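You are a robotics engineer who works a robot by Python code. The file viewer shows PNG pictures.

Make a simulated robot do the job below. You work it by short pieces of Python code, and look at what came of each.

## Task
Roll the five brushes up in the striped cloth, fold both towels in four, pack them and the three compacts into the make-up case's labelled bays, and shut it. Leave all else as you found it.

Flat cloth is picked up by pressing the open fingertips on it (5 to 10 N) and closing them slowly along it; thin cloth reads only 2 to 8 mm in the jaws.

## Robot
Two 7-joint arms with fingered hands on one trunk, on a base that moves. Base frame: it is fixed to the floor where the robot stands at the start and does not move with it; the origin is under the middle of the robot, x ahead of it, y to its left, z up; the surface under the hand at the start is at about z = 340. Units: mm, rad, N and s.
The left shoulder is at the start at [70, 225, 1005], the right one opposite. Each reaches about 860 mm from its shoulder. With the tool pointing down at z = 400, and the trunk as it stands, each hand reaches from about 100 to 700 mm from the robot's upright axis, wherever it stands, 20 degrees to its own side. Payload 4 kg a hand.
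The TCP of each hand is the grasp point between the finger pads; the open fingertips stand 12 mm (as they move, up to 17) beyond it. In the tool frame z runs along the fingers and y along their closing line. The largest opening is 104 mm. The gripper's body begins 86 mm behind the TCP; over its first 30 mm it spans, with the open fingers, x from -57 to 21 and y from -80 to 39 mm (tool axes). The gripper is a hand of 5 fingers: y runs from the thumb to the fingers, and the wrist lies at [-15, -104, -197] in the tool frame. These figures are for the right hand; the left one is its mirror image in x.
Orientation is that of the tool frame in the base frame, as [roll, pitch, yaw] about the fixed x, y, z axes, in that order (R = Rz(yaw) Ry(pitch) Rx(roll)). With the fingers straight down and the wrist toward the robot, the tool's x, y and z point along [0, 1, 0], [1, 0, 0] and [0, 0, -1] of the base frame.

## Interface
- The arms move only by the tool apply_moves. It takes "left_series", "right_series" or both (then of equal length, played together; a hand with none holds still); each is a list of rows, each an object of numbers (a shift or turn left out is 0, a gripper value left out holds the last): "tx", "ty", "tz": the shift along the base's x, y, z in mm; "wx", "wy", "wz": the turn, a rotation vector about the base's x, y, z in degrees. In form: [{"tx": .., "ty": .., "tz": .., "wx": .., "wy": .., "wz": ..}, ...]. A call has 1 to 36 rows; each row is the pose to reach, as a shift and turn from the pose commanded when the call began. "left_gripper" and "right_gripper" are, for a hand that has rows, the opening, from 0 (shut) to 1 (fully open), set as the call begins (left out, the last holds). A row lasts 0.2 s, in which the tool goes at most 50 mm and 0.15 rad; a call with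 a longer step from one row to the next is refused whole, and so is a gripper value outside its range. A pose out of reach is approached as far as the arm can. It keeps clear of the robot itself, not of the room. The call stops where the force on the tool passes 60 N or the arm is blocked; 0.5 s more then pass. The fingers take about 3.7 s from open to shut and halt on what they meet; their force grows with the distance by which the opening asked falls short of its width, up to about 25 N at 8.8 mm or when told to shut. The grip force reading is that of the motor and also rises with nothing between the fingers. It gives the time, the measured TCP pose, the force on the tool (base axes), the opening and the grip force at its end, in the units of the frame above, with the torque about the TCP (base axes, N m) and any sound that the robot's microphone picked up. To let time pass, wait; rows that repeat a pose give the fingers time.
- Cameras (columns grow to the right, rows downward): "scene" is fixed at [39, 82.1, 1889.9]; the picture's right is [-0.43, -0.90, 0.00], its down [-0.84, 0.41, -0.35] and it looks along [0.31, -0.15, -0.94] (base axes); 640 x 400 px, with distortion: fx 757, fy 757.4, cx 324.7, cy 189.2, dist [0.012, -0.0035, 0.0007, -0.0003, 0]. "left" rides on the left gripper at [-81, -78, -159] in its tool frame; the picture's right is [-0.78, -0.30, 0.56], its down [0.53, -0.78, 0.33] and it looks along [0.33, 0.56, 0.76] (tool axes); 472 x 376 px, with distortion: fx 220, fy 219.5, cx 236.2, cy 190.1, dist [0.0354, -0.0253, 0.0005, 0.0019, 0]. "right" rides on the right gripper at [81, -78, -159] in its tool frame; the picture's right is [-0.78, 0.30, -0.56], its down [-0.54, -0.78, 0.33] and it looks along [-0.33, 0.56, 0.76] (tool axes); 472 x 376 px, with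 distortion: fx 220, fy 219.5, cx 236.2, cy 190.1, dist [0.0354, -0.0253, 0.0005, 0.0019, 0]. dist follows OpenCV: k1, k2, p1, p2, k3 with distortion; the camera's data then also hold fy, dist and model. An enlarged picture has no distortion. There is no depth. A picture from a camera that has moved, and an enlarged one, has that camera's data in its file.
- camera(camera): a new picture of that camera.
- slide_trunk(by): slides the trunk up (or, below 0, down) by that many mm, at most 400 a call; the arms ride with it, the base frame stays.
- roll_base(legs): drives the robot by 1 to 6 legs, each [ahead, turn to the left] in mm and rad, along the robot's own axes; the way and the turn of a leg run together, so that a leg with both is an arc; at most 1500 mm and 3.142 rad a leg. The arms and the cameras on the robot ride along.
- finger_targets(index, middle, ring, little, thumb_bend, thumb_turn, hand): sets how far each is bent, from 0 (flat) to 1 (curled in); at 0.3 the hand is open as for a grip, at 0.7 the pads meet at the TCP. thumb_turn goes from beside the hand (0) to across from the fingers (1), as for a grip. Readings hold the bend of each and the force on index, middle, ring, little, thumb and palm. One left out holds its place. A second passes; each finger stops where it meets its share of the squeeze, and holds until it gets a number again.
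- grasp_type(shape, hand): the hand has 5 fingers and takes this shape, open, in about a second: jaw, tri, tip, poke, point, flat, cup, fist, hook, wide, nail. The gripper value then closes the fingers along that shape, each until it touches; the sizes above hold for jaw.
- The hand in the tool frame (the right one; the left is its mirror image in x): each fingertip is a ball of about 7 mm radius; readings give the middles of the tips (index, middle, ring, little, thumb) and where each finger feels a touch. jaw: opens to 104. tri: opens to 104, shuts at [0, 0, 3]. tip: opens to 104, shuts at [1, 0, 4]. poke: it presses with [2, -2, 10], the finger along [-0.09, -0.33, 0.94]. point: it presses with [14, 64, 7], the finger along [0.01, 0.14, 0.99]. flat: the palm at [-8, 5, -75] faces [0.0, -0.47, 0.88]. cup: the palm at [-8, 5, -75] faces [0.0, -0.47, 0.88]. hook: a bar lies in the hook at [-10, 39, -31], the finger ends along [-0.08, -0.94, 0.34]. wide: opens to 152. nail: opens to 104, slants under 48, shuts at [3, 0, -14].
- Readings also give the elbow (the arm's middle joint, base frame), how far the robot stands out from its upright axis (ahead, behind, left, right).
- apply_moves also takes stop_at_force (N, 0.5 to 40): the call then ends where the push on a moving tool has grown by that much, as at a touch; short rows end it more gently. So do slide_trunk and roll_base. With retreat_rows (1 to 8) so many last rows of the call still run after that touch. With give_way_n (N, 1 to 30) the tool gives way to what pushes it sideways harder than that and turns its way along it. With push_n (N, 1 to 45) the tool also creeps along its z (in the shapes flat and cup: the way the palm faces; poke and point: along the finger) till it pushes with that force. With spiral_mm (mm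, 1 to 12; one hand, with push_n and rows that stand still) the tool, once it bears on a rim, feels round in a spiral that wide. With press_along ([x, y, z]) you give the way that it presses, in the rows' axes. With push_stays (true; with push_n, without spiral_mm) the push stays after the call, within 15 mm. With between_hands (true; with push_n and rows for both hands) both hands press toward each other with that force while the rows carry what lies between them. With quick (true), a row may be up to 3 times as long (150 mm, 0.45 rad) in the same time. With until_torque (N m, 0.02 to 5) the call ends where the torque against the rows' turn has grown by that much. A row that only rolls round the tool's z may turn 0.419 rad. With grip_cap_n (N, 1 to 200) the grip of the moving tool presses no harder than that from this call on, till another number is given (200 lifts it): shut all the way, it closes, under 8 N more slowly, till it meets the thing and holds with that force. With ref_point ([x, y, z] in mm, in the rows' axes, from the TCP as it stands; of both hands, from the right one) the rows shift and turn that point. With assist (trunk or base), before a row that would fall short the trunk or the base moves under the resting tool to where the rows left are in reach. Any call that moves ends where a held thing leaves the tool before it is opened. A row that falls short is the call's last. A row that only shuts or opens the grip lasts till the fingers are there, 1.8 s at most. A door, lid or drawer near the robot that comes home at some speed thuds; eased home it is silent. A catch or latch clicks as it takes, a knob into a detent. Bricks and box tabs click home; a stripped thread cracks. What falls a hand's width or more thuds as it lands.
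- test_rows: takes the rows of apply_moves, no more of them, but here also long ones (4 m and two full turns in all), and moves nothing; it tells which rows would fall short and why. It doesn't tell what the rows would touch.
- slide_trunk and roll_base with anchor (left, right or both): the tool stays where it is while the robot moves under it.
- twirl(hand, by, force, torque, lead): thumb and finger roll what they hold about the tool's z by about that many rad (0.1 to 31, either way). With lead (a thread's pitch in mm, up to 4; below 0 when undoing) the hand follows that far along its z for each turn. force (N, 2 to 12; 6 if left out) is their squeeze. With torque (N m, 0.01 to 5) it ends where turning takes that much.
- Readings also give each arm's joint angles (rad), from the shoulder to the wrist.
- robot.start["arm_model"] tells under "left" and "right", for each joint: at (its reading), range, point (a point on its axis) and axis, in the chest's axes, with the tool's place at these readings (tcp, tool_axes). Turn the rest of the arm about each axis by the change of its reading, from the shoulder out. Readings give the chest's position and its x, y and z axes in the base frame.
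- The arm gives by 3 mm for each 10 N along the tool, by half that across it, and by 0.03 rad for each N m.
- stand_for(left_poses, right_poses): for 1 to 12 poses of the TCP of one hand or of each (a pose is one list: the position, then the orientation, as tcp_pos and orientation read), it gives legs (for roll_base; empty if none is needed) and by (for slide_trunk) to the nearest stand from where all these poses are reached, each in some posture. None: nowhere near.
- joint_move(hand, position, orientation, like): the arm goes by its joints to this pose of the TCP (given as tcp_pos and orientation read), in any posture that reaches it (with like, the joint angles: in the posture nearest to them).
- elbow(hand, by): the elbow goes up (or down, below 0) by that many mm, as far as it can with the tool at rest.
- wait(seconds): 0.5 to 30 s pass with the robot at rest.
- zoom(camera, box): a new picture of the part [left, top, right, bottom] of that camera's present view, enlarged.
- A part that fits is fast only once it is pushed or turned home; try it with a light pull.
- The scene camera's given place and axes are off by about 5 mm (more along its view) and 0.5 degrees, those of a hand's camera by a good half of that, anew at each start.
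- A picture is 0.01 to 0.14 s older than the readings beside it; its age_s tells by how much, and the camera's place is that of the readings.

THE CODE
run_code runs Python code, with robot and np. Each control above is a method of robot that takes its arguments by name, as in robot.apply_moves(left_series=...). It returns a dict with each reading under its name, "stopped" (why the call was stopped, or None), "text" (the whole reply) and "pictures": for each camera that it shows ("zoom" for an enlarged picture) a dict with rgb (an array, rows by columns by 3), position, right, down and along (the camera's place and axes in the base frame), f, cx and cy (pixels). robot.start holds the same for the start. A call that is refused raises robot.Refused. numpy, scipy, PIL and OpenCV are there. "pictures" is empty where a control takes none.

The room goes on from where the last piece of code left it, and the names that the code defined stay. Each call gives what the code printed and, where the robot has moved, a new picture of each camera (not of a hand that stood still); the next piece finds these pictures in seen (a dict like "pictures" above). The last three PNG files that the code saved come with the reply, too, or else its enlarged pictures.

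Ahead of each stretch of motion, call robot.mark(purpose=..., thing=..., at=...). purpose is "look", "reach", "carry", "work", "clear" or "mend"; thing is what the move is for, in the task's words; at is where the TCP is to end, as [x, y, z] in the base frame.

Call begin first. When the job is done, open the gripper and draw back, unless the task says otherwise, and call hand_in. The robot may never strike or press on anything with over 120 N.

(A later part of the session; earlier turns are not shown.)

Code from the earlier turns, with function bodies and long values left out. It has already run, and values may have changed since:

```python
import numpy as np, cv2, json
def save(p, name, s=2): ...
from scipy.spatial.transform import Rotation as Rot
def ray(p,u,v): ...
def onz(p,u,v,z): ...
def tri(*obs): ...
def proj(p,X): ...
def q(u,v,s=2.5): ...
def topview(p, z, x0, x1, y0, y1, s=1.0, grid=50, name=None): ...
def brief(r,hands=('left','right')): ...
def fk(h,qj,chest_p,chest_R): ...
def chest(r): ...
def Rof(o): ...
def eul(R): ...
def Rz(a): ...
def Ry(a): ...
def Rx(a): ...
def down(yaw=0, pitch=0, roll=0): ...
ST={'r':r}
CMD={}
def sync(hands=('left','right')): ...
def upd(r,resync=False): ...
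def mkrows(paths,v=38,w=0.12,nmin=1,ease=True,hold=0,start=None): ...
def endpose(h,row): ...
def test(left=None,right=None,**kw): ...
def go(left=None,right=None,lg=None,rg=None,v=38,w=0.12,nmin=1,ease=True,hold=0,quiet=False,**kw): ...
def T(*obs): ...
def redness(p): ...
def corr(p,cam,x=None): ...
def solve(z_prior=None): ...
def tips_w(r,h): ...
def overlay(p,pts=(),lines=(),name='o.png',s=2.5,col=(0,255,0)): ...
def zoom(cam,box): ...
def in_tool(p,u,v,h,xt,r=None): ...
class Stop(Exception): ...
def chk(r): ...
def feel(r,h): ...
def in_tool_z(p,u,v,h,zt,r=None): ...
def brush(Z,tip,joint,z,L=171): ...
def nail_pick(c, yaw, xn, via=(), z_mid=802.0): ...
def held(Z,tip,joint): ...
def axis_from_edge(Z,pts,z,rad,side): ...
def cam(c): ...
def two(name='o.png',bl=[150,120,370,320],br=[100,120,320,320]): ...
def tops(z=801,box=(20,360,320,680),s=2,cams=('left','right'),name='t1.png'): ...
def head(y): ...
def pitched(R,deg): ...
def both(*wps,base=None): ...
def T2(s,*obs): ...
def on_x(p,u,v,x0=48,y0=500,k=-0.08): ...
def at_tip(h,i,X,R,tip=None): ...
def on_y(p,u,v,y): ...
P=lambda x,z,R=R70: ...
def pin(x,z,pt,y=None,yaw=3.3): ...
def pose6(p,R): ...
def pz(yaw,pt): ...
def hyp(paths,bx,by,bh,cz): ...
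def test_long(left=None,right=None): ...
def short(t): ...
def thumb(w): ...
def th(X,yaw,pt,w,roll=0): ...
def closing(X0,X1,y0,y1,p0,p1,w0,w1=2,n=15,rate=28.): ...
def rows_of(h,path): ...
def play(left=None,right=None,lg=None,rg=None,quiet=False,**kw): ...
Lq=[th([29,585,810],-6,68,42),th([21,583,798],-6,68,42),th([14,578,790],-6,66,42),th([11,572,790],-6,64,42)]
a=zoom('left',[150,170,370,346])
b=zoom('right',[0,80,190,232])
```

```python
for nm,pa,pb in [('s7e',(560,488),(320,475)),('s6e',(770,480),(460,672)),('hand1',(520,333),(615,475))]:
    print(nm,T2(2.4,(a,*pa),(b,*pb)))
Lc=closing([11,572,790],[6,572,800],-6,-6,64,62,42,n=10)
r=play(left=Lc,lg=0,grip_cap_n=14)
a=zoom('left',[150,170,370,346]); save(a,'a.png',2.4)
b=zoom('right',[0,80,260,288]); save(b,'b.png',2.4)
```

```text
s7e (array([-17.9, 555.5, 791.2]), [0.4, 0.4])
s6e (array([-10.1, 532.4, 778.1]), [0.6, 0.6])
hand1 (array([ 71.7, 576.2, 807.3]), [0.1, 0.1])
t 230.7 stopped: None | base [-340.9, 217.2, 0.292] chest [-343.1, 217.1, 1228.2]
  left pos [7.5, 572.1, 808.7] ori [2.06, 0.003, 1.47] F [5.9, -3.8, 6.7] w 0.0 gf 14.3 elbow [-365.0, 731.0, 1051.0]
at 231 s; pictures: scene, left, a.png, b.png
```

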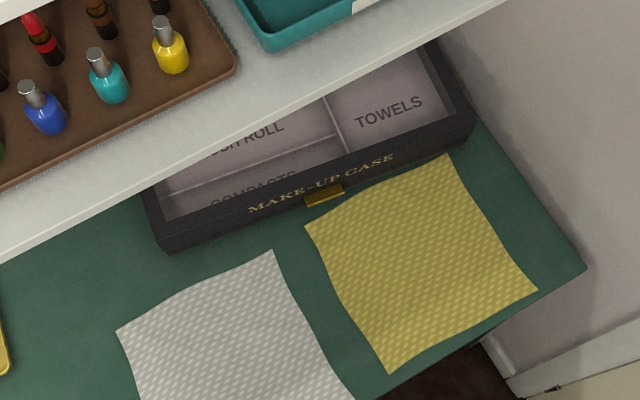

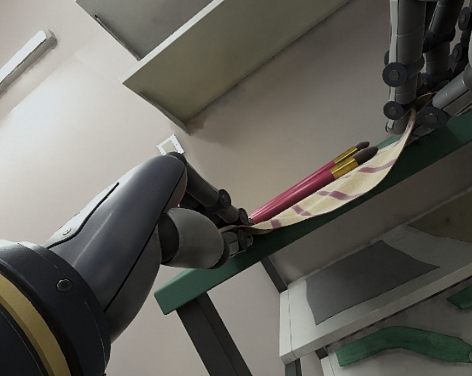

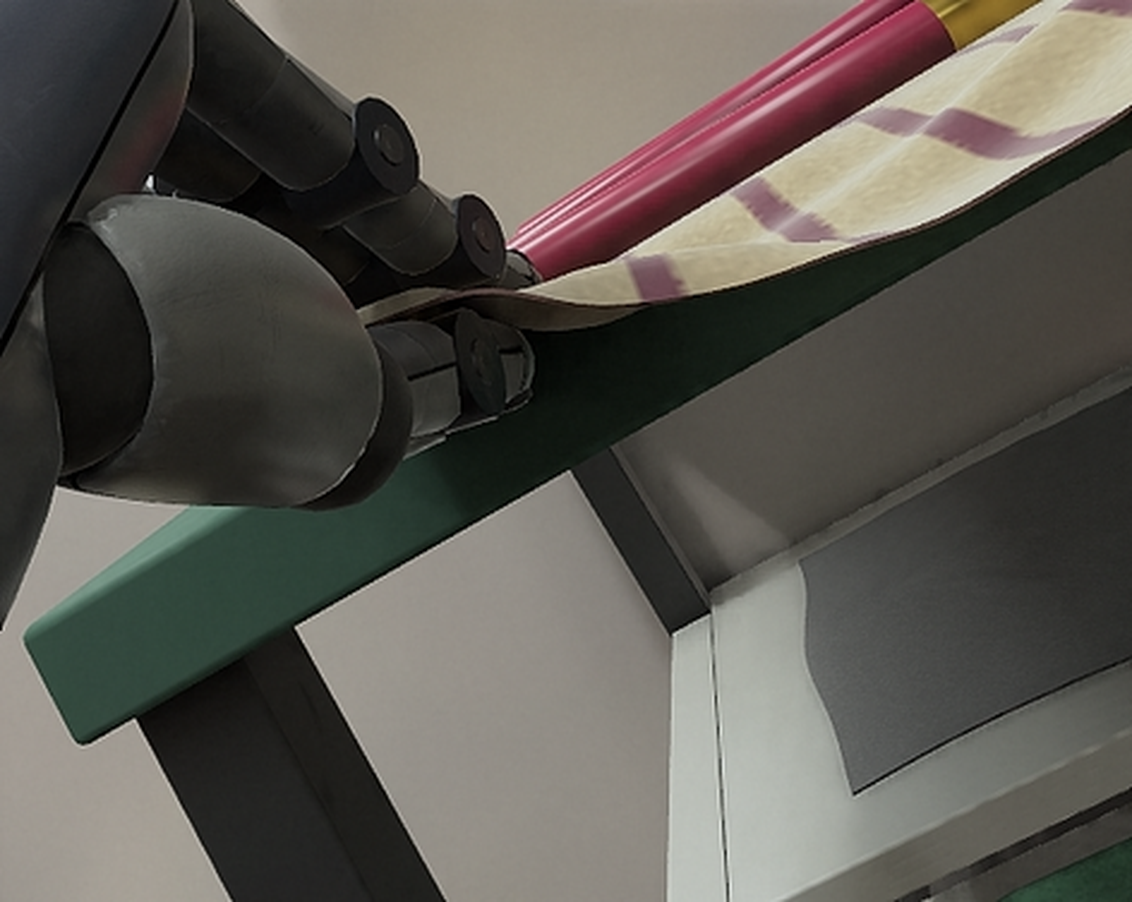

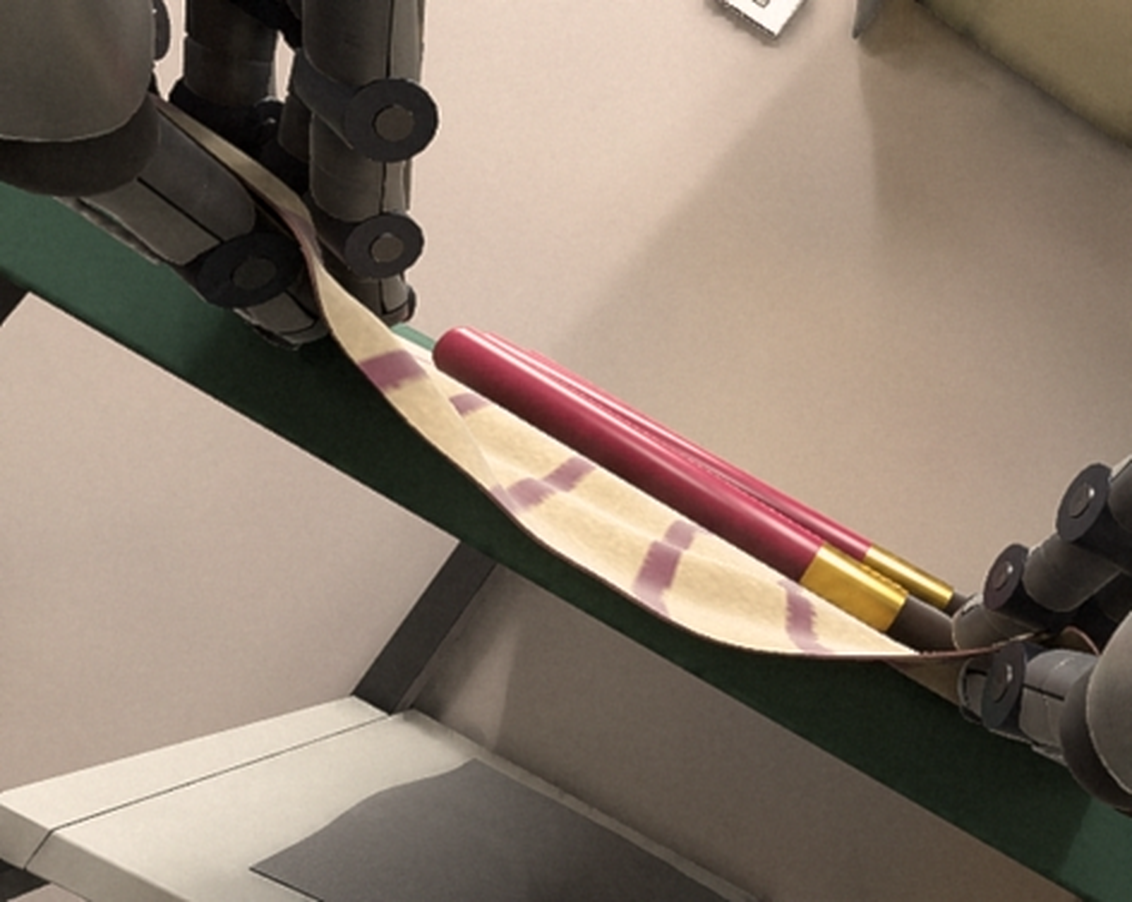

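```python
Lq=[(np.array([12,584,830.]),down(-2,36))]; Rq=[(np.array([18,409,836.]),down(14,36))]
print(test_long(left=Lq,right=Rq))
robot.mark(purpose='work',thing='striped cloth',at=Lq[-1][0].tolist())
r=go(left=Lq,right=Rq,v=10)
a=zoom('left',[170,120,430,328]); save(a,'a.png',2.4)
b=zoom('right',[30,100,290,308]); save(b,'b.png',2.4)
```

```text
every row is in reach
t 232.5 stopped: None | base [-340.9, 217.2, 0.292] chest [-343.1, 217.1, 1229.0]
  left pos [12.4, 582.2, 828.8] ori [2.515, 0.003, 1.541] F [3.2, -6.0, -0.7] w 0.0 gf 14.4 elbow [-379.0, 760.0, 1115.0]
  right pos [17.0, 410.1, 835.9] ori [2.513, -0.007, 1.817] F [-0.7, 1.3, -0.9] w 0.0 gf 14.0 elbow [-147.0, 38.0, 905.0]
at 233 s; pictures: scene, right, left, a.png, b.png
```

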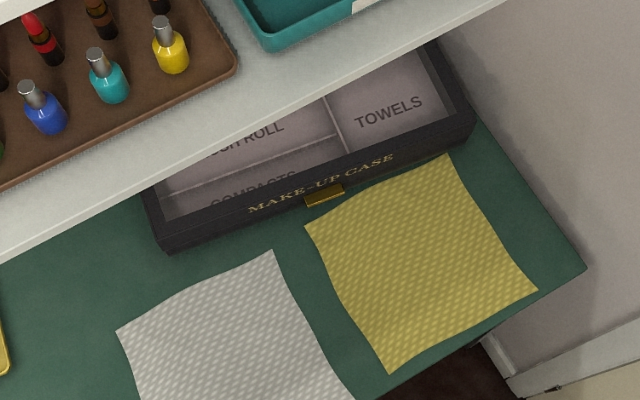

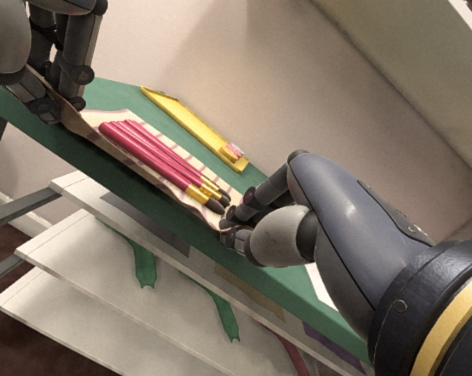

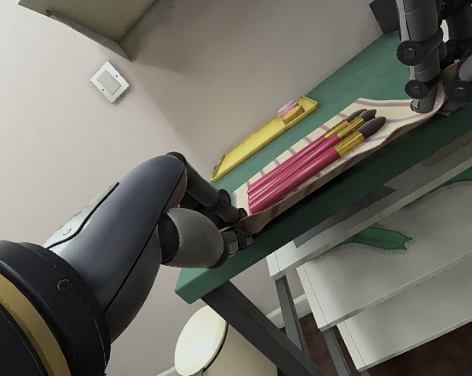

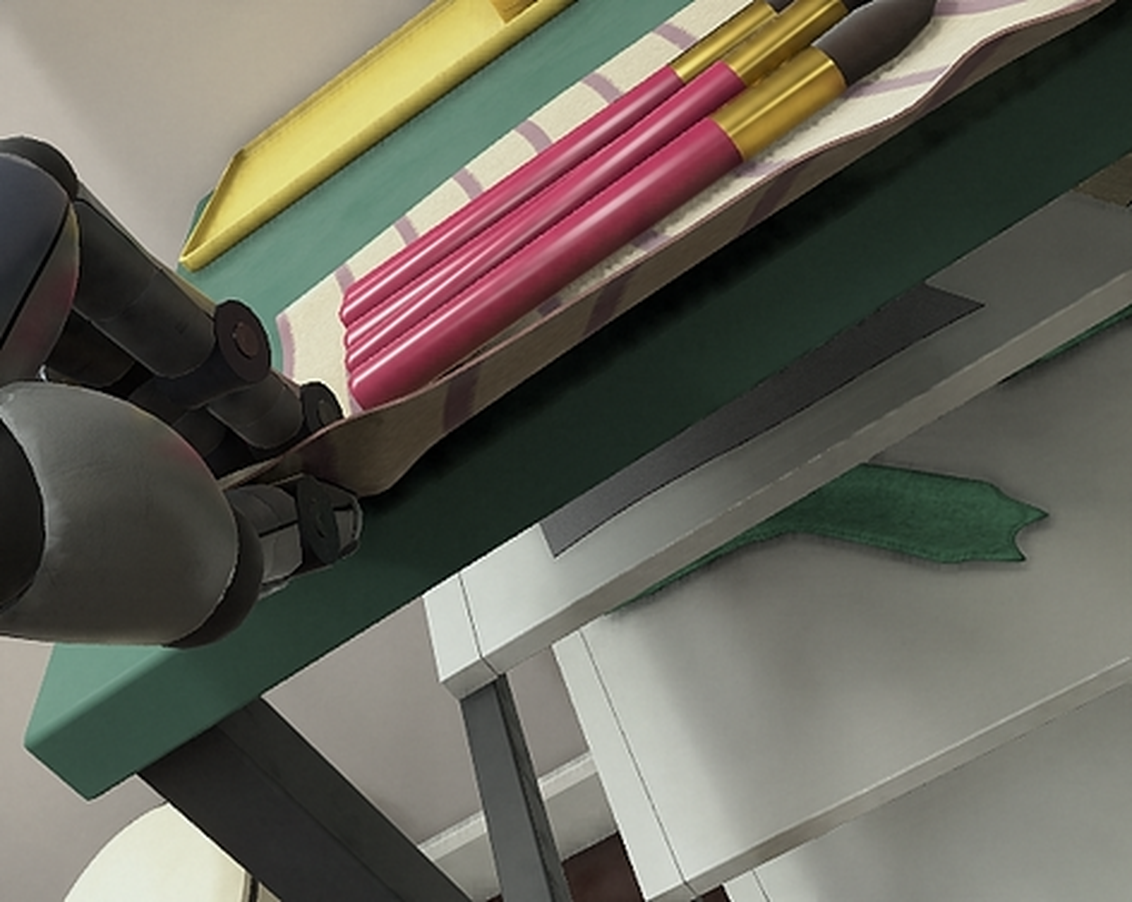

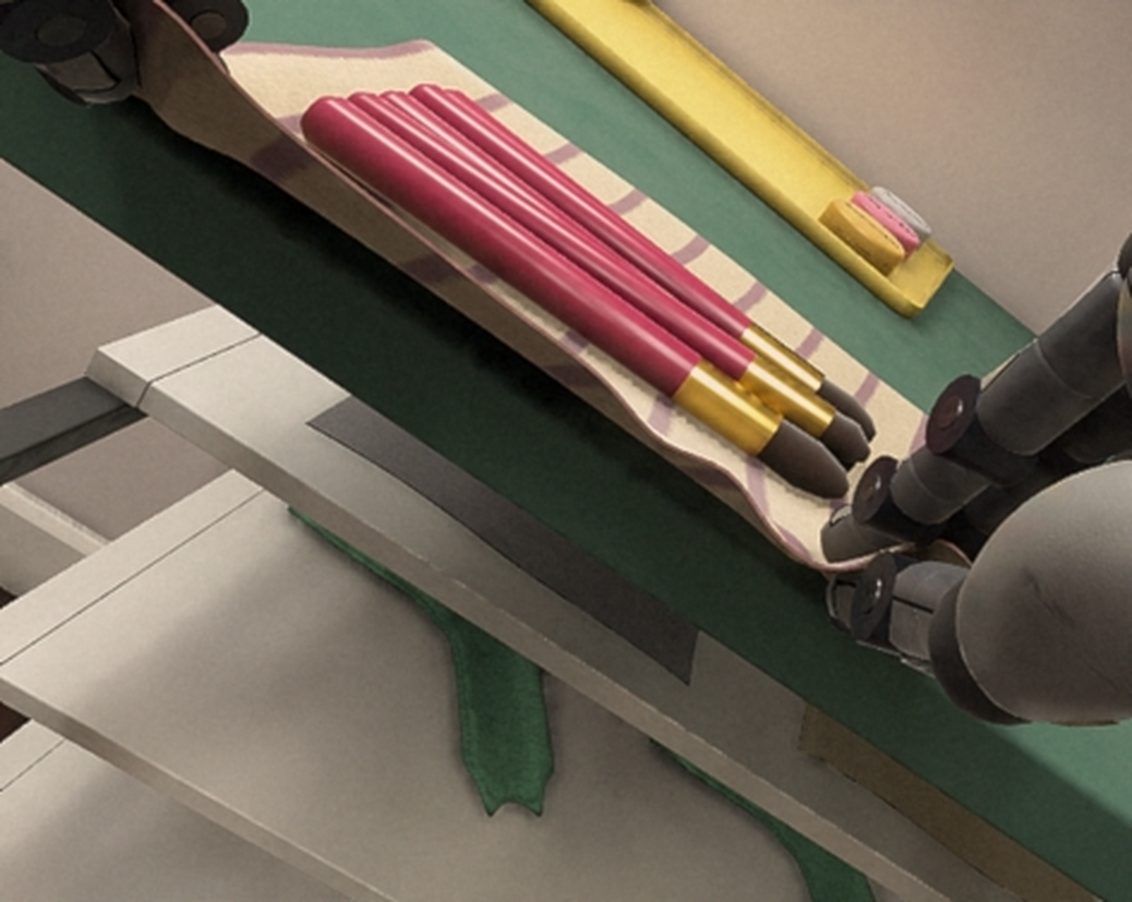

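```python
a=zoom('left',[235,85,405,221]); save(a,'a.png',2.4)
b=zoom('right',[85,95,255,231]); save(b,'b.png',2.4)
```

```text
at 234 s; pictures: a.png, b.png
```

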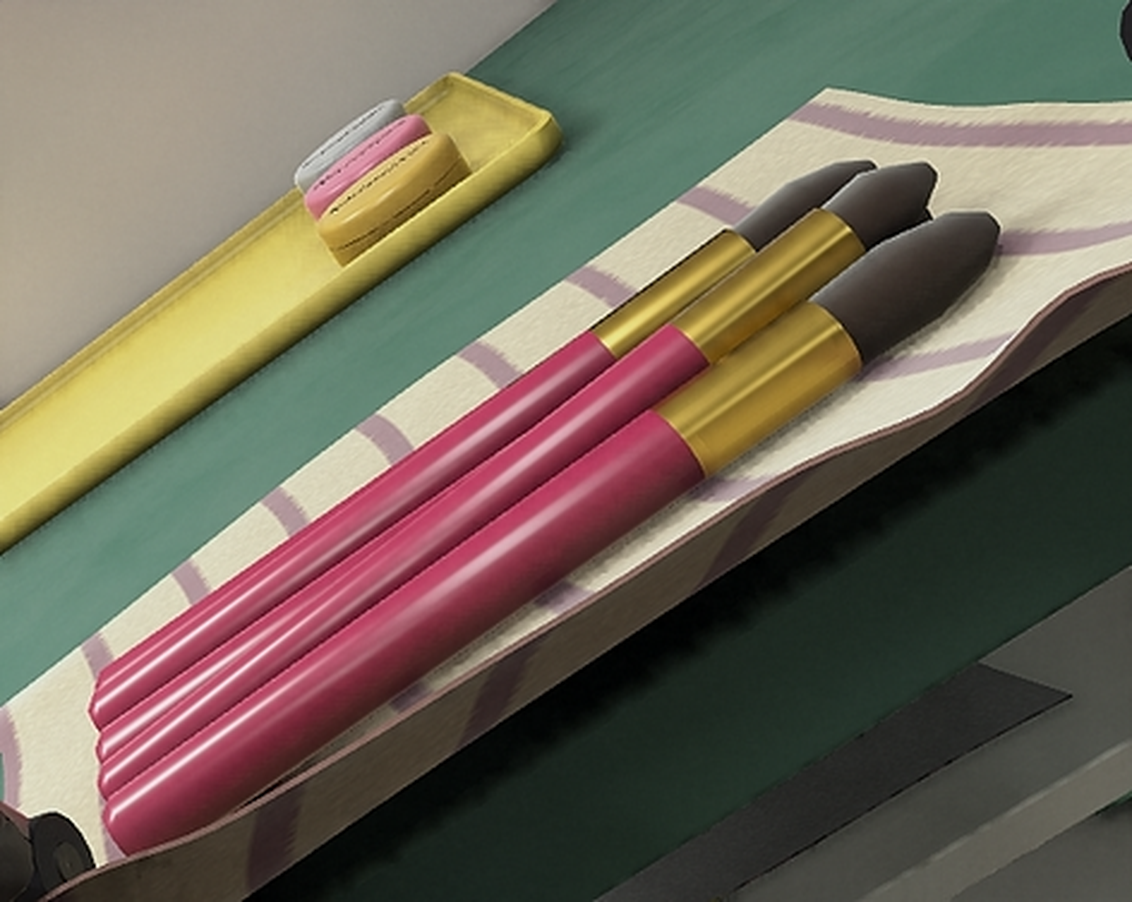

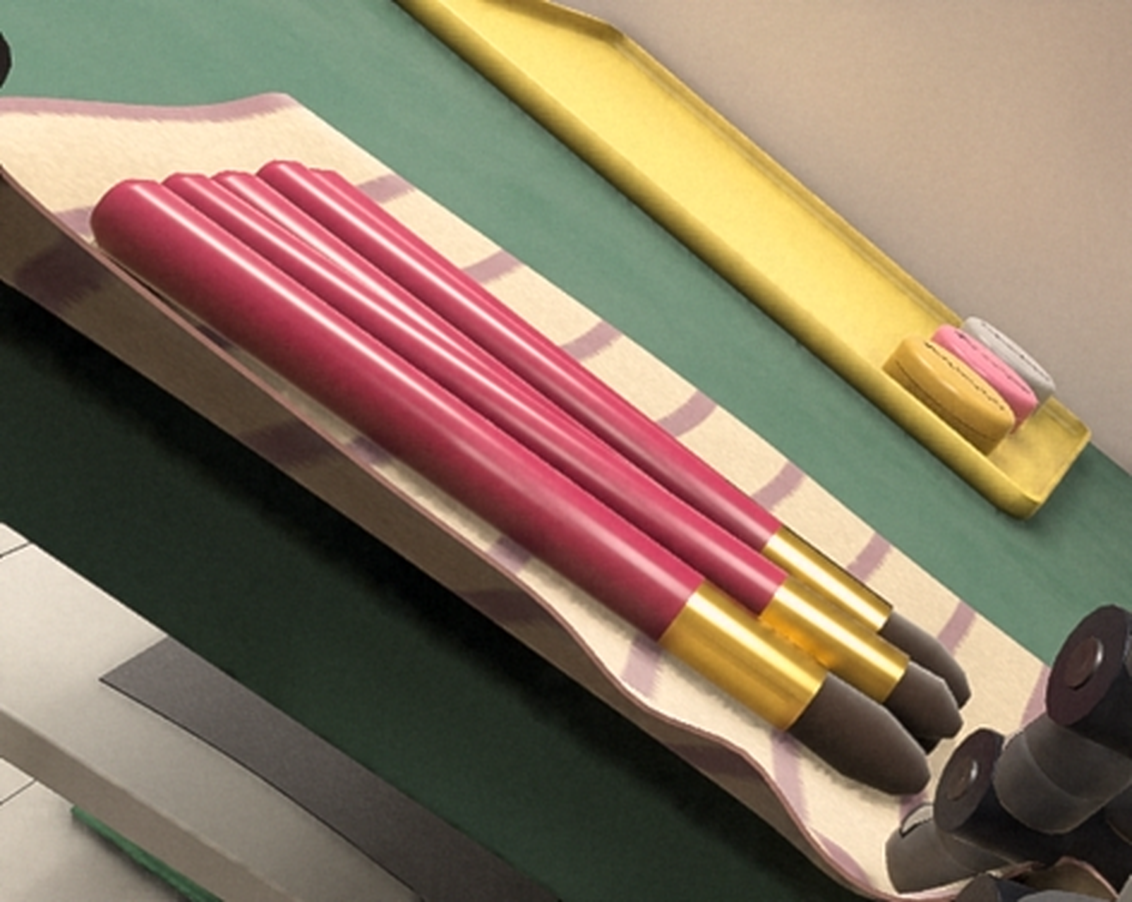

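```python
for nm,pa,pb in [('B1h',(130,820),(128,215)),('2h',(122,780),(188,198)),('3h',(118,742),(236,195)),('4h',(112,700),(283,183)),
  ('B1f',(680,441),(683,610)),('T1f',(688,349),(772,594)),('T2f',(600,352),(768,546)),('B1tip',(995,232),(925,783)),('T1tip',(932,178),(957,724)),('FR',(828,90),(1100,700)),('s7f',(88,642),(408,183)),('s2f',(578,271),(885,545)),('s1f',(688,193),(968,608))]:
    print(nm,T2(2.4,(a,*pa),(b,*pb)))
print(onz(a,828/2.4,90/2.4,801),onz(b,290/2.4,95/2.4,801))
```

```text
B1h (array([ 75.6, 577.1, 810.1]), [0.5, 0.5])
2h (array([ 89.7, 577.8, 812. ]), [0.2, 0.2])
3h (array([102.4, 577.6, 813.2]), [0.2, 0.2])
4h (array([110.2, 575.3, 817.8]), [0.4, 0.4])
B1f (array([ 85.6, 469.1, 809.8]), [0.4, 0.4])
T1f (array([ 97.9, 459.1, 817.5]), [0.6, 0.6])
T2f (array([125.9, 466.6, 814.8]), [0.1, 0.1])
B1tip (array([ 92.9, 415.5, 808. ]), [1.3, 1.3])
T1tip (array([ 99. , 417.3, 818.7]), [1.3, 1.3])
FR (array([289.5, 363.3, 782.5]), [1.3, 1.3])
s7f (array([217.1, 600. , 797.3]), [0.7, 0.7])
s2f (array([224.6, 448.1, 799.8]), [0.1, 0.1])
s1f (array([219. , 420.4, 801.9]), [0.2, 0.2])
[222.9 384.3 801. ] [204.1 628.7 801. ]
at 234 s; pictures: none, as the robot has not moved
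```

```python
def P_(x,y,z,yaw,pt,roll): return (np.array([x,y,z],float),down(yaw,pt,roll))
Lq=[P_(38,586,857,0,25,-4),P_(67,588,868,2,8,-8),P_(96,591,862,3,-12,-10),P_(118,593,847,4,-28,-10),P_(129,594,834,4,-35,-10)]
Rq=[P_(48,413,871,12,25,4),P_(84,416,884,10,8,8),P_(121,419,875,8,-12,10),P_(148,421,854,6,-28,10),P_(161,422,834,6,-35,10)]
t=test(left=Lq,right=Rq,v=12)
```

```text
17 rows: every row is in reach
left fingertips at the last pose, as now bent (base frame): [[129.0, 585.0, 830.0], [126.0, 604.0, 828.0], [127.0, 621.0, 829.0], [134.0, 637.0, 835.0], [122.0, 594.0, 834.0]]
right fingertips at the last pose, as now bent (base frame): [[160.0, 430.0, 830.0], [160.0, 412.0, 828.0], [163.0, 395.0, 828.0], [173.0, 380.0, 834.0], [154.0, 422.0, 834.0]]
at 234 s; pictures: scene
```

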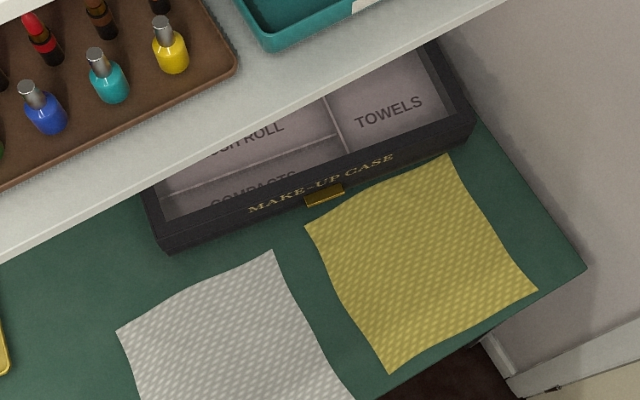

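```python
robot.mark(purpose='work',thing='striped cloth',at=Lq[-1][0].tolist())
r=go(left=Lq,right=Rq,v=12)
a=zoom('left',[170,100,470,340]); save(a,'a.png',2.4)
b=zoom('right',[0,100,300,340]); save(b,'b.png',2.4)
```

```text
t 237.6 stopped: None | base [-340.9, 217.2, 0.292] chest [-342.9, 217.0, 1229.1]
  left pos [129.1, 592.9, 832.9] ori [-2.525, 0.175, 1.646] F [1.4, -2.4, -2.3] w 0.0 gf 13.4 elbow [-135.1, 700.0, 1151.0]
  right pos [159.2, 423.4, 835.2] ori [-2.524, -0.182, 1.672] F [-0.3, 2.1, 0.7] w 0.0 gf 13.9 elbow [23.0, 114.0, 1016.0]
at 238 s; pictures: scene, right, left, a.png, b.png
```

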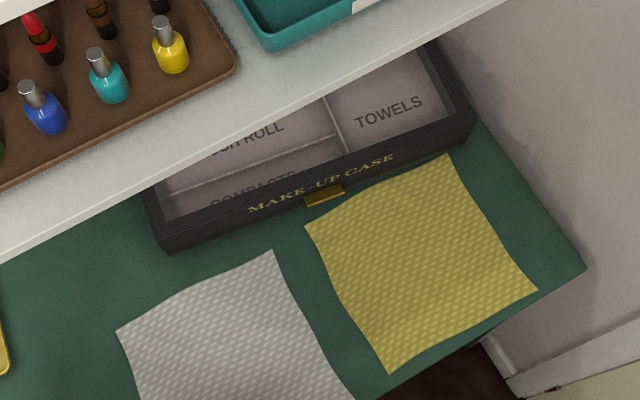

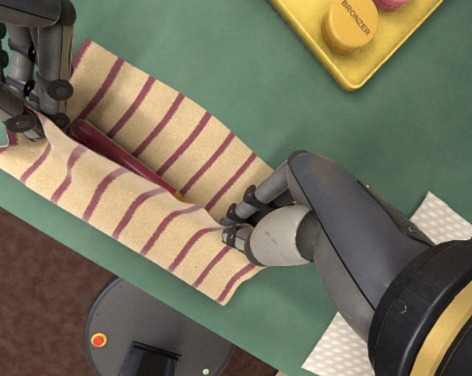

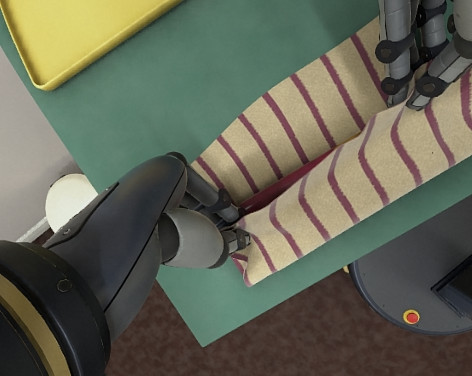

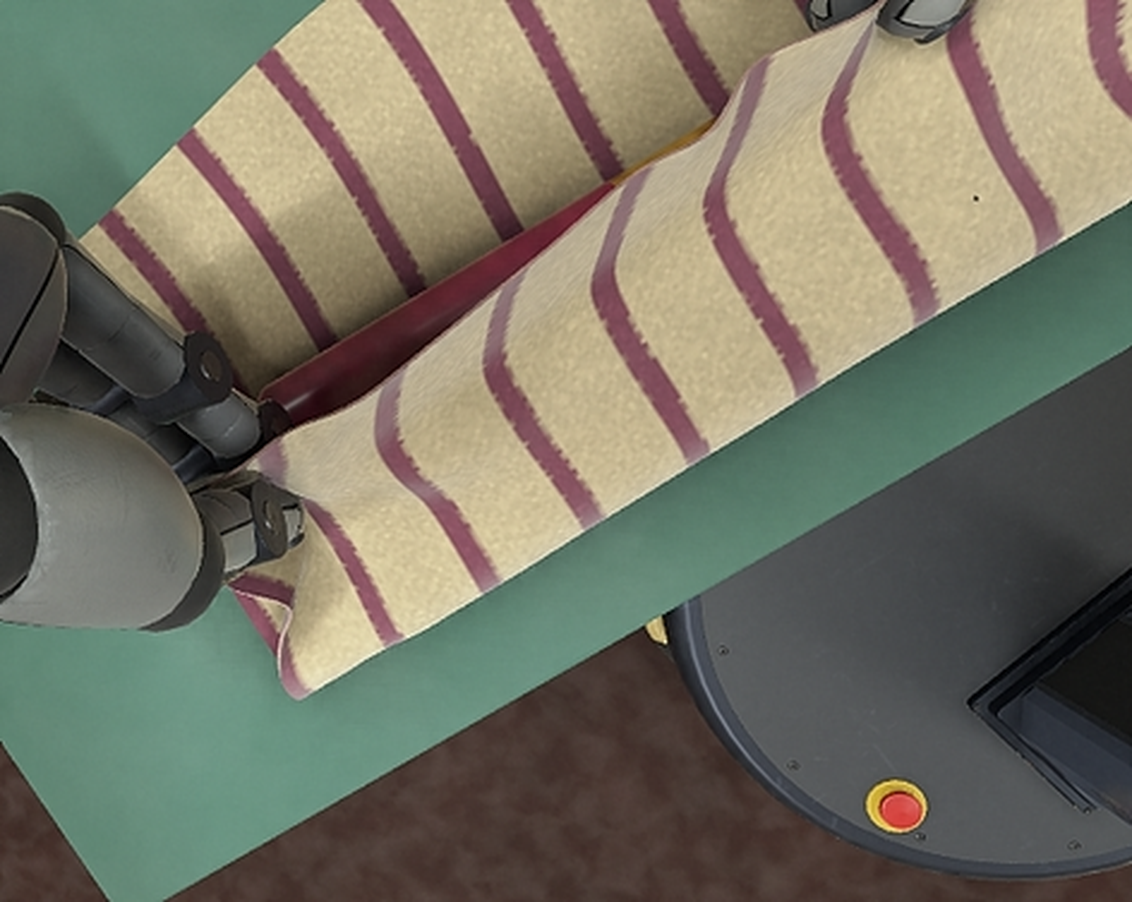

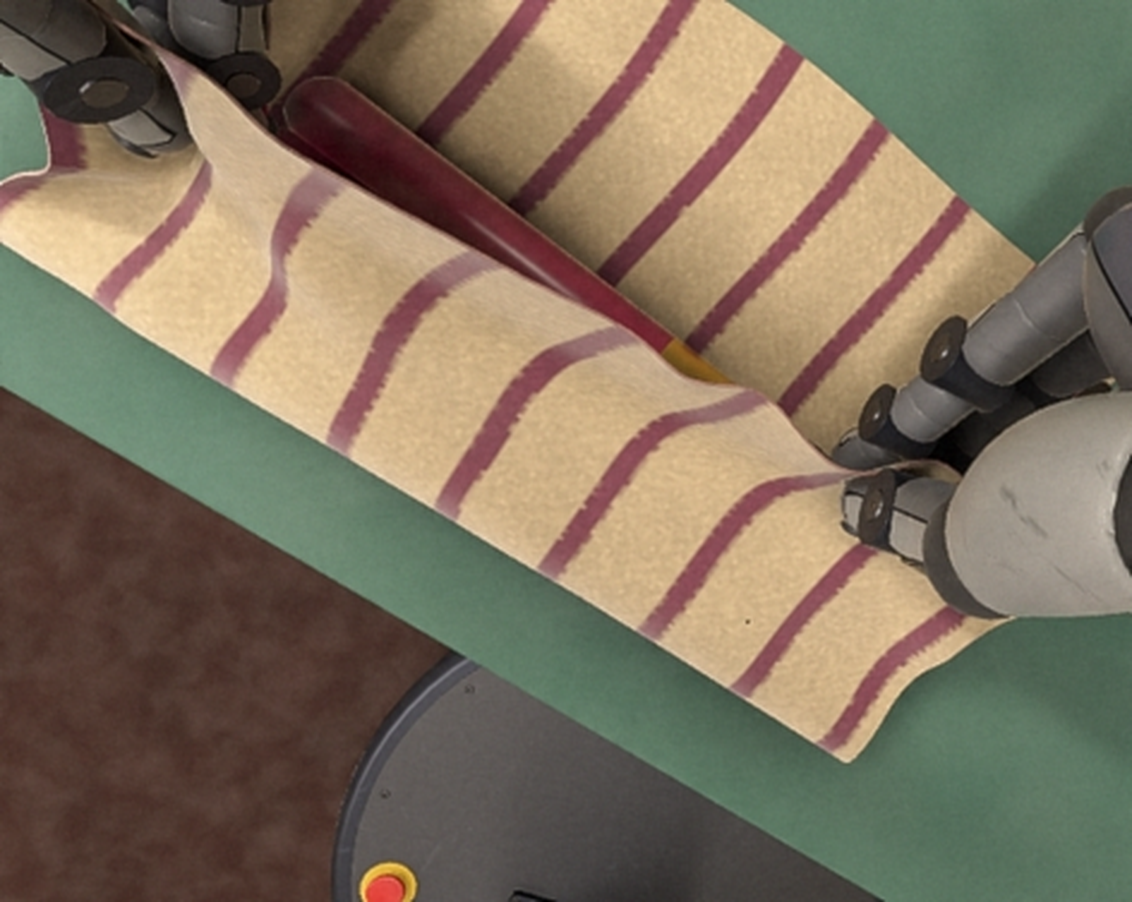

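```python
for nm,pa,pb in [('dot',(975,198),(747,622)),('s6e',(398,378),(330,175)),('s5e',(520,275),(490,258)),('s4e',(645,168),(632,333)),('s3e',(763,60),(755,398)),
  ('s6k',(385,440),(280,265)),('s5k',(495,365),(400,310)),('s4k',(603,290),(540,372)),('s3k',(715,205),(655,435)),('s2k',(832,125),(755,497)),
  ('s7n',(393,640),(105,303)),('s5n',(592,522),(338,448)),('s3n',(805,390),(550,572)),('s1n',(1047,247),(742,692)),('ferr',(613,183),(670,340)),('s5far',(268,58),(690,-5))]:
    print(nm,T2(2.4,(a,*pa),(b,*pb)))
print('last brush far side',onz(a,300/2.4,358/2.4,809),onz(a,613/2.4,183/2.4,809),onz(b,360/2.4,92/2.4,809),onz(b,670/2.4,340/2.4,809))
ps=tops(801,(20,300,340,680),2.5)
```

```text
dot (array([110.8, 425.1, 824.7]), [1.0, 1.0])
s6e (array([140.1, 549. , 850.9]), [1.1, 1.1])
s5e (array([146.4, 517.8, 850.5]), [1.1, 1.1])
s4e (array([152.6, 487.9, 852. ]), [1.0, 1.0])
s3e (array([158.7, 461.1, 853.6]), [0.3, 0.3])
s6k (array([119.6, 557. , 828.6]), [5.6, 5.6])
s5k (array([127.3, 528.7, 837.8]), [2.4, 2.4])
s4k (array([130.6, 500.1, 828.4]), [0.6, 0.6])
s3k (array([135.4, 471.6, 829.5]), [0.5, 0.5])
s2k (array([138.7, 444.9, 831.5]), [0.4, 0.4])
s7n (array([ 75. , 585.8, 809. ]), [1.4, 1.4])
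s5n (array([ 79.6, 526.5, 809.4]), [1.3, 1.3])
s3n (array([ 86. , 468.7, 811.1]), [1.5, 1.5])
s1n (array([ 91.3, 411.4, 813.9]), [1.5, 1.5])
ferr (array([150.9, 483.3, 813.9]), [0.8, 0.8])
s5far (array([222.7, 537.5, 797.7]), [1.2, 1.2])
last brush far side [150.1 569.4 809. ] [149.6 481.6 809. ] [150.6 574.8 809. ] [150.9 483.5 809. ]
at 241 s; pictures: t1.png
```

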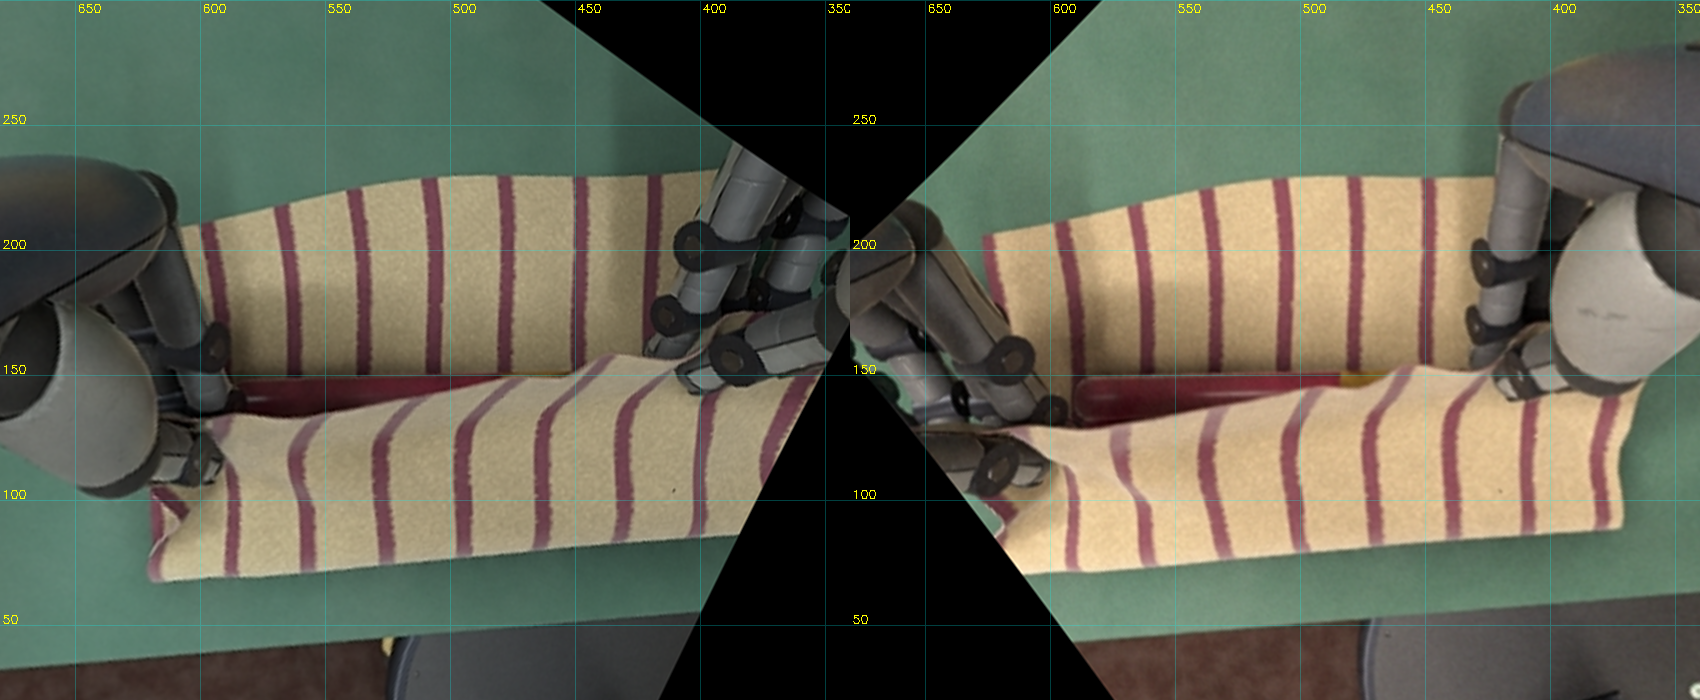

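```python
Lq=[P_(131,594,837,4,-35,-10),P_(138,594,841,4,-35,-10),P_(152,594,846,4,-33,-10),P_(160,590,868,4,-25,-8),P_(135,560,880,2,-8,-4),P_(117,543,868,2,0,0)]
Rq=[P_(162,422,835,6,-35,10),P_(168,422,836,6,-35,10),P_(182,422,838,6,-33,10),P_(196,418,858,6,-25,10),P_(203,405,872,6,-8,10),P_(203,398,868,6,0,10)]
t=test(left=Lq,right=Rq,v=10)
# first part: open on the spot, slowly moving forward
def lerp(A,B,f):
    w=Rot.from_matrix(B[1]@A[1].T).as_rotvec(); return (A[0]*(1-f)+B[0]*f,Rot.from_rotvec(w*f).as_matrix()@A[1])
def seq(h,way,ns):
    out=[];A=CMD[h]
    for B,n in zip(way,ns):
        out+=[lerp(A,B,(i+1)/n) for i in range(n)];A=B
    return out
ns=[2,2,2,3,4,3]
robot.mark(purpose='clear',thing='striped cloth',at=Lq[-1][0].tolist())
r=play(left=seq('left',Lq,ns),right=seq('right',Rq,ns),lg=92/104,rg=48/104)
ps=tops(801,(20,300,340,680),2.5)
a=zoom('left',[170,120,430,328]); save(a,'a.png',2.4)
b=zoom('right',[0,120,260,328]); save(b,'b.png',2.4)
```

```text
14 rows: every row is in reach
left fingertips at the last pose, as now bent (base frame): [[120.0, 534.0, 863.0], [117.0, 554.0, 862.0], [116.0, 570.0, 867.0], [117.0, 585.0, 879.0], [112.0, 544.0, 864.0]]
right fingertips at the last pose, as now bent (base frame): [[206.0, 406.0, 864.0], [205.0, 389.0, 861.0], [205.0, 371.0, 862.0], [209.0, 354.0, 872.0], [198.0, 398.0, 864.0]]
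t 244.3 stopped: None | base [-340.9, 217.2, 0.292] chest [-343.1, 217.1, 1229.1]
  left pos [116.7, 543.3, 866.8] ori [3.14, 0.0, 1.607] F [3.5, -2.2, -0.8] w 94.8 gf 0.0 elbow [-209.0, 749.0, 1165.0]
  right pos [201.4, 398.2, 867.5] ori [-3.138, -0.178, 1.675] F [0.6, -0.6, 1.0] w 46.9 gf 0.0 elbow [11.0, 50.0, 987.0]
at 244 s; pictures: scene, right, left, t1.png, a.png, b.png
```

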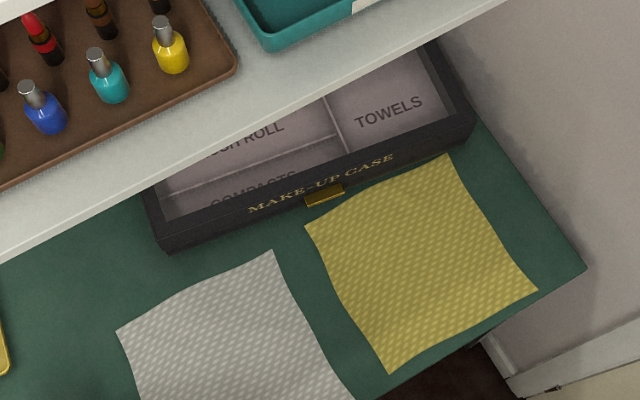

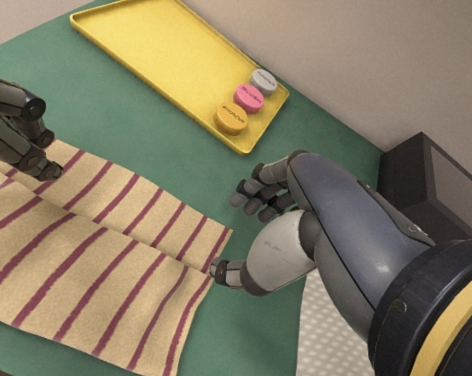

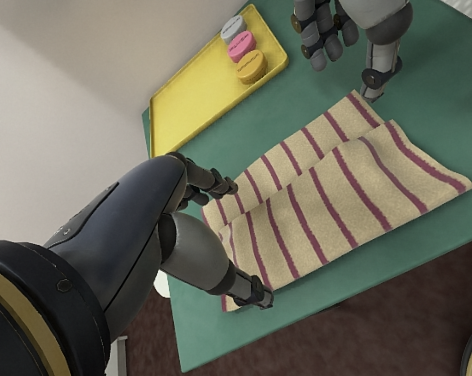

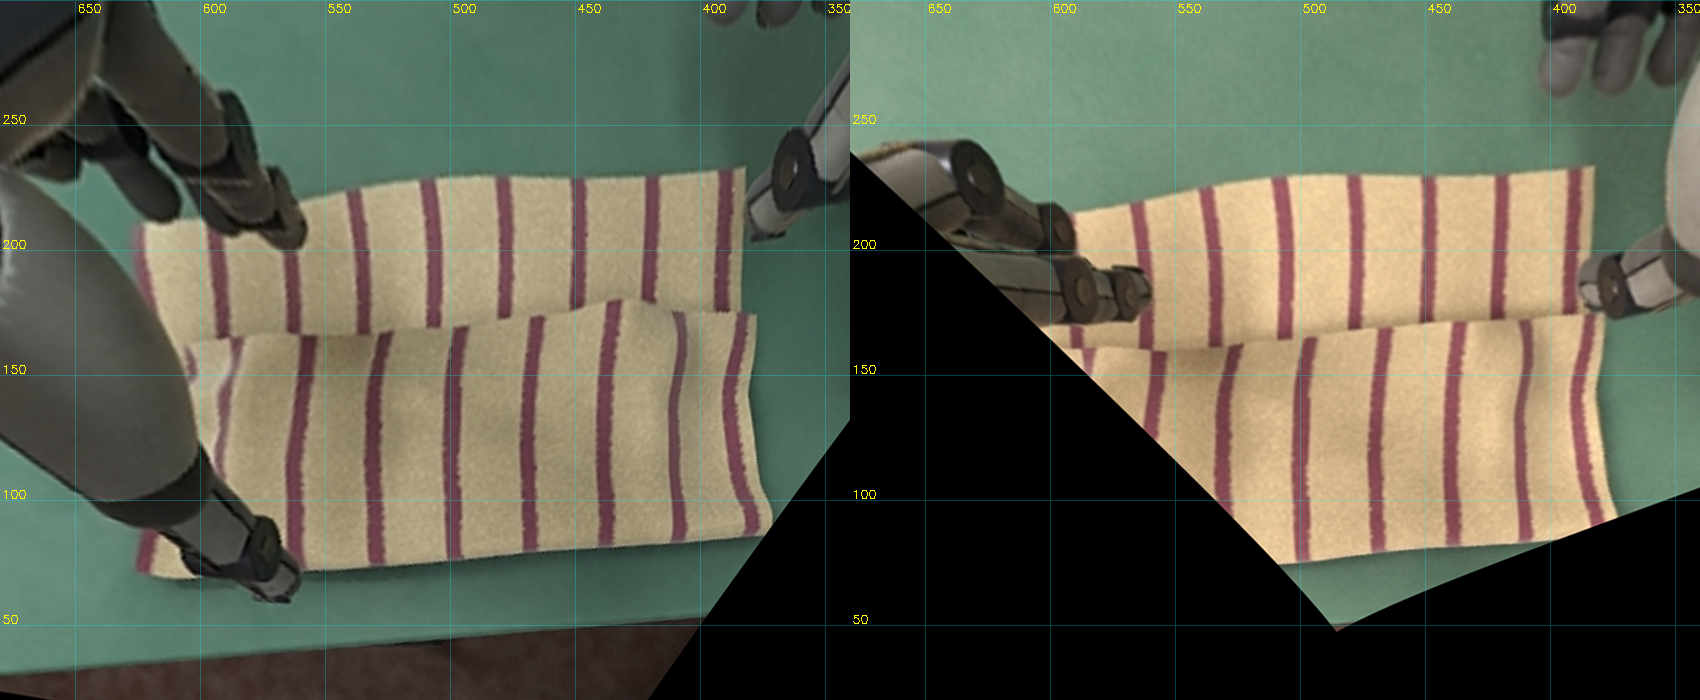

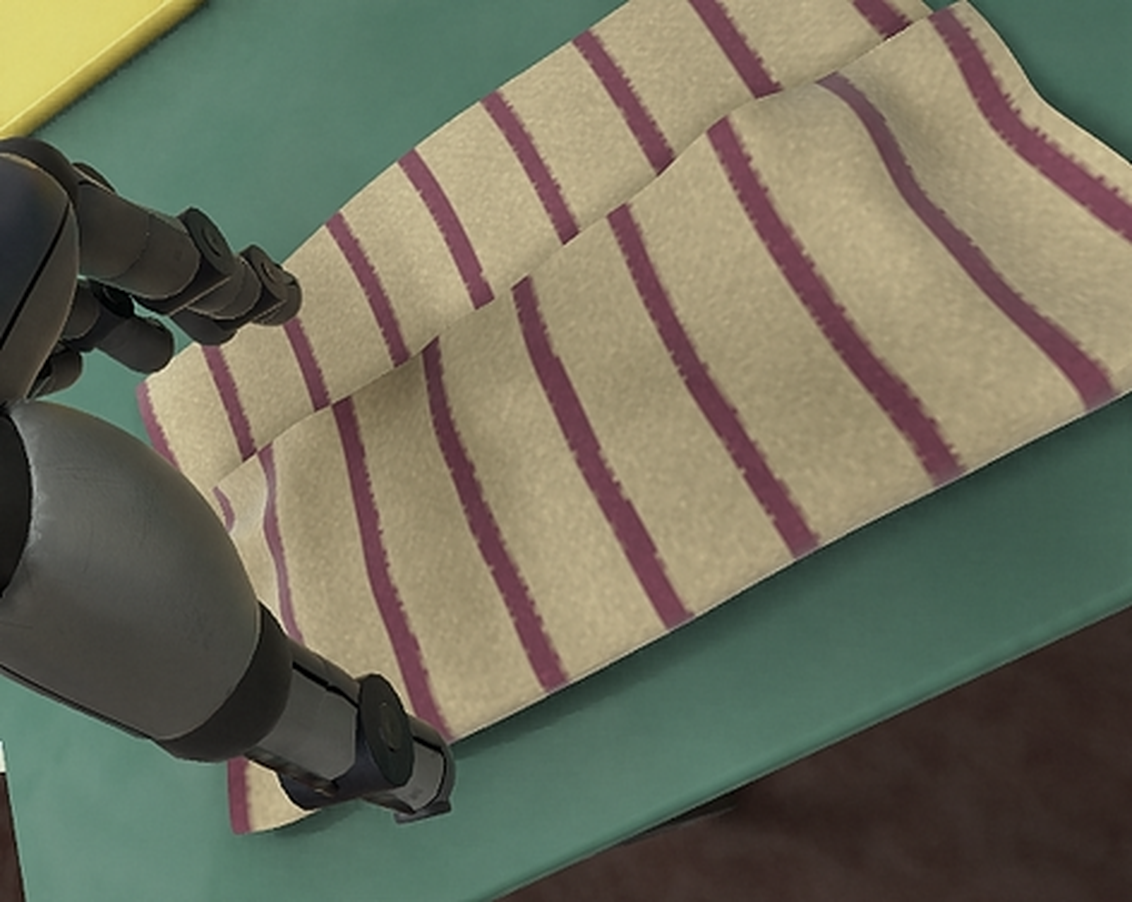

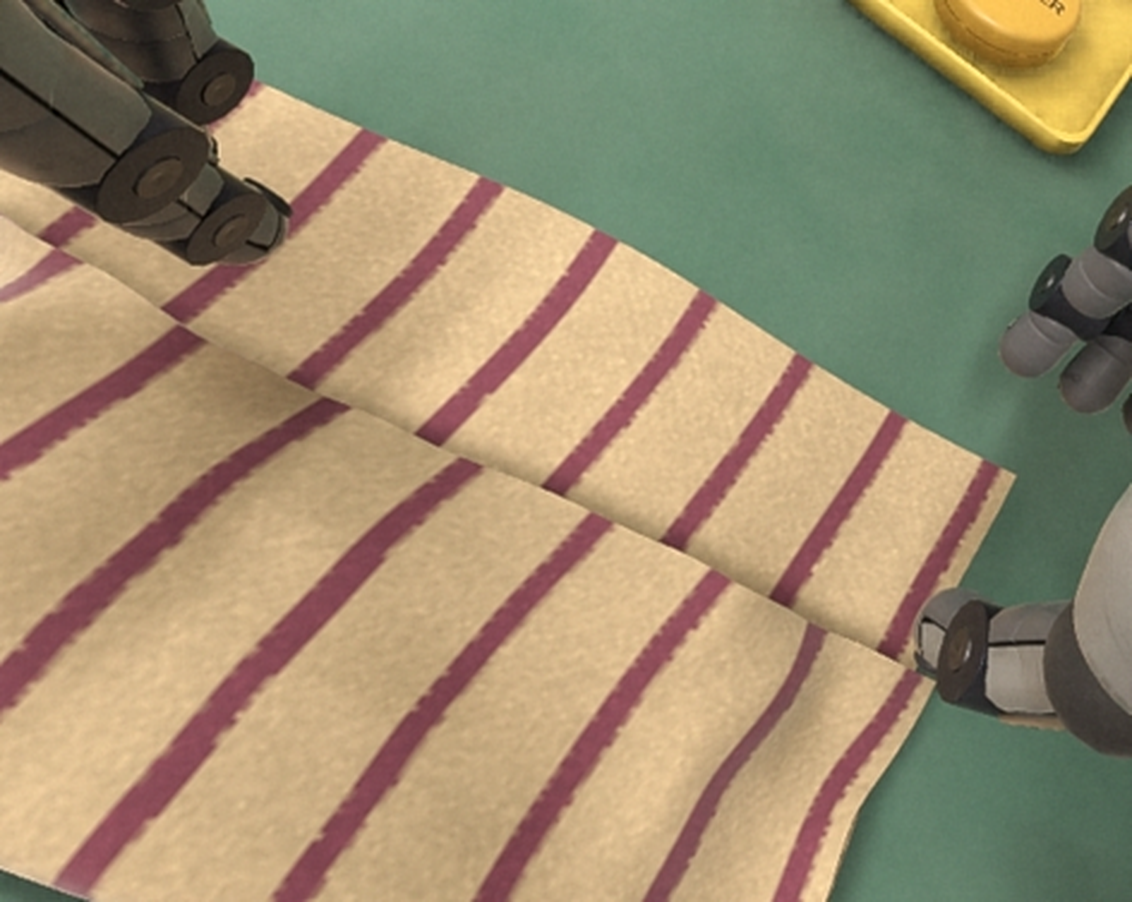

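```python
for nm,pa,pb in [('s7e',(266,445),(66,253)),('s6e',(343,401),(193,333)),('s5e',(432,341),(337,402)),('s4e',(521,281),(471,461)),('s3e',(619,206),(601,515)),('s2e',(718,121),(720,572)),('s1e',(827,76),(817,626)),('s0e',(941,13),(915,673)),
   ('s5f',(334,217),(492,181)),('s2f',(584,33),(804,357)),('s4f',(408,153),(606,235))]:
    print(nm,T2(2.4,(a,*pa),(b,*pb)))
print(tips_w(ST['r'],'left').round(),tips_w(ST['r'],'right').round())
```

```text
s7e (array([158.4, 577.1, 813.3]), [0.1, 0.1])
s6e (array([157. , 549.3, 815. ]), [0.2, 0.2])
s5e (array([159.3, 520.2, 814.8]), [0.1, 0.1])
s4e (array([163. , 493.3, 811.6]), [0.1, 0.1])
s3e (array([166.3, 464.2, 813.4]), [0.7, 0.7])
s2e (array([166.4, 436.2, 823.1]), [0.6, 0.6])
s1e (array([170.1, 410.7, 808.8]), [0.5, 0.5])
s0e (array([174.4, 382.8, 799.5]), [0.5, 0.5])
s5f (array([226.7, 539.6, 796.2]), [0.0, 0.0])
s2f (array([230.7, 448.3, 797.7]), [0.7, 0.7])
s4f (array([229.9, 508.8, 798.1]), [0.2, 0.2])
[[167. 539. 861.]
 [169. 557. 863.]
 [170. 573. 866.]
 [167. 589. 882.]
 [ 63. 541. 864.]] [[231. 408. 865.]
 [234. 391. 862.]
 [236. 375. 862.]
 [240. 357. 871.]
 [169. 395. 864.]]
at 244 s; pictures: none, as the robot has not moved
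```

```python
Lq=[P_(116,526,850,3,0,0),P_(115,523,830,3,0,0),P_(114.5,523,817,3,0,0)]
print(test_long(left=Lq))
robot.mark(purpose='work',thing='striped cloth',at=[102,523,817])
r=play(left=seq('left',Lq,[2,2,3]),lg=82/104,stop_at_force=10); print(tips_w(r,'left').round())
a=zoom('left',[170,140,400,324]); save(a,'a.png',2.2)
b=zoom('right',[0,120,230,304]); save(b,'b.png',2.2)
```

```text
every row is in reach
t 247.2 stopped: None | base [-340.9, 217.2, 0.292] chest [-343.0, 217.0, 1228.5]
  left pos [114.4, 522.7, 816.1] ori [3.14, 0.0, 1.625] F [3.0, -2.0, 0.0] w 86.5 gf 0.1 elbow [-194.0, 734.0, 1134.0]
[[163. 519. 810.]
 [162. 536. 812.]
 [162. 553. 816.]
 [161. 568. 831.]
 [ 67. 520. 813.]]
at 247 s; pictures: scene, left, a.png, b.png
```

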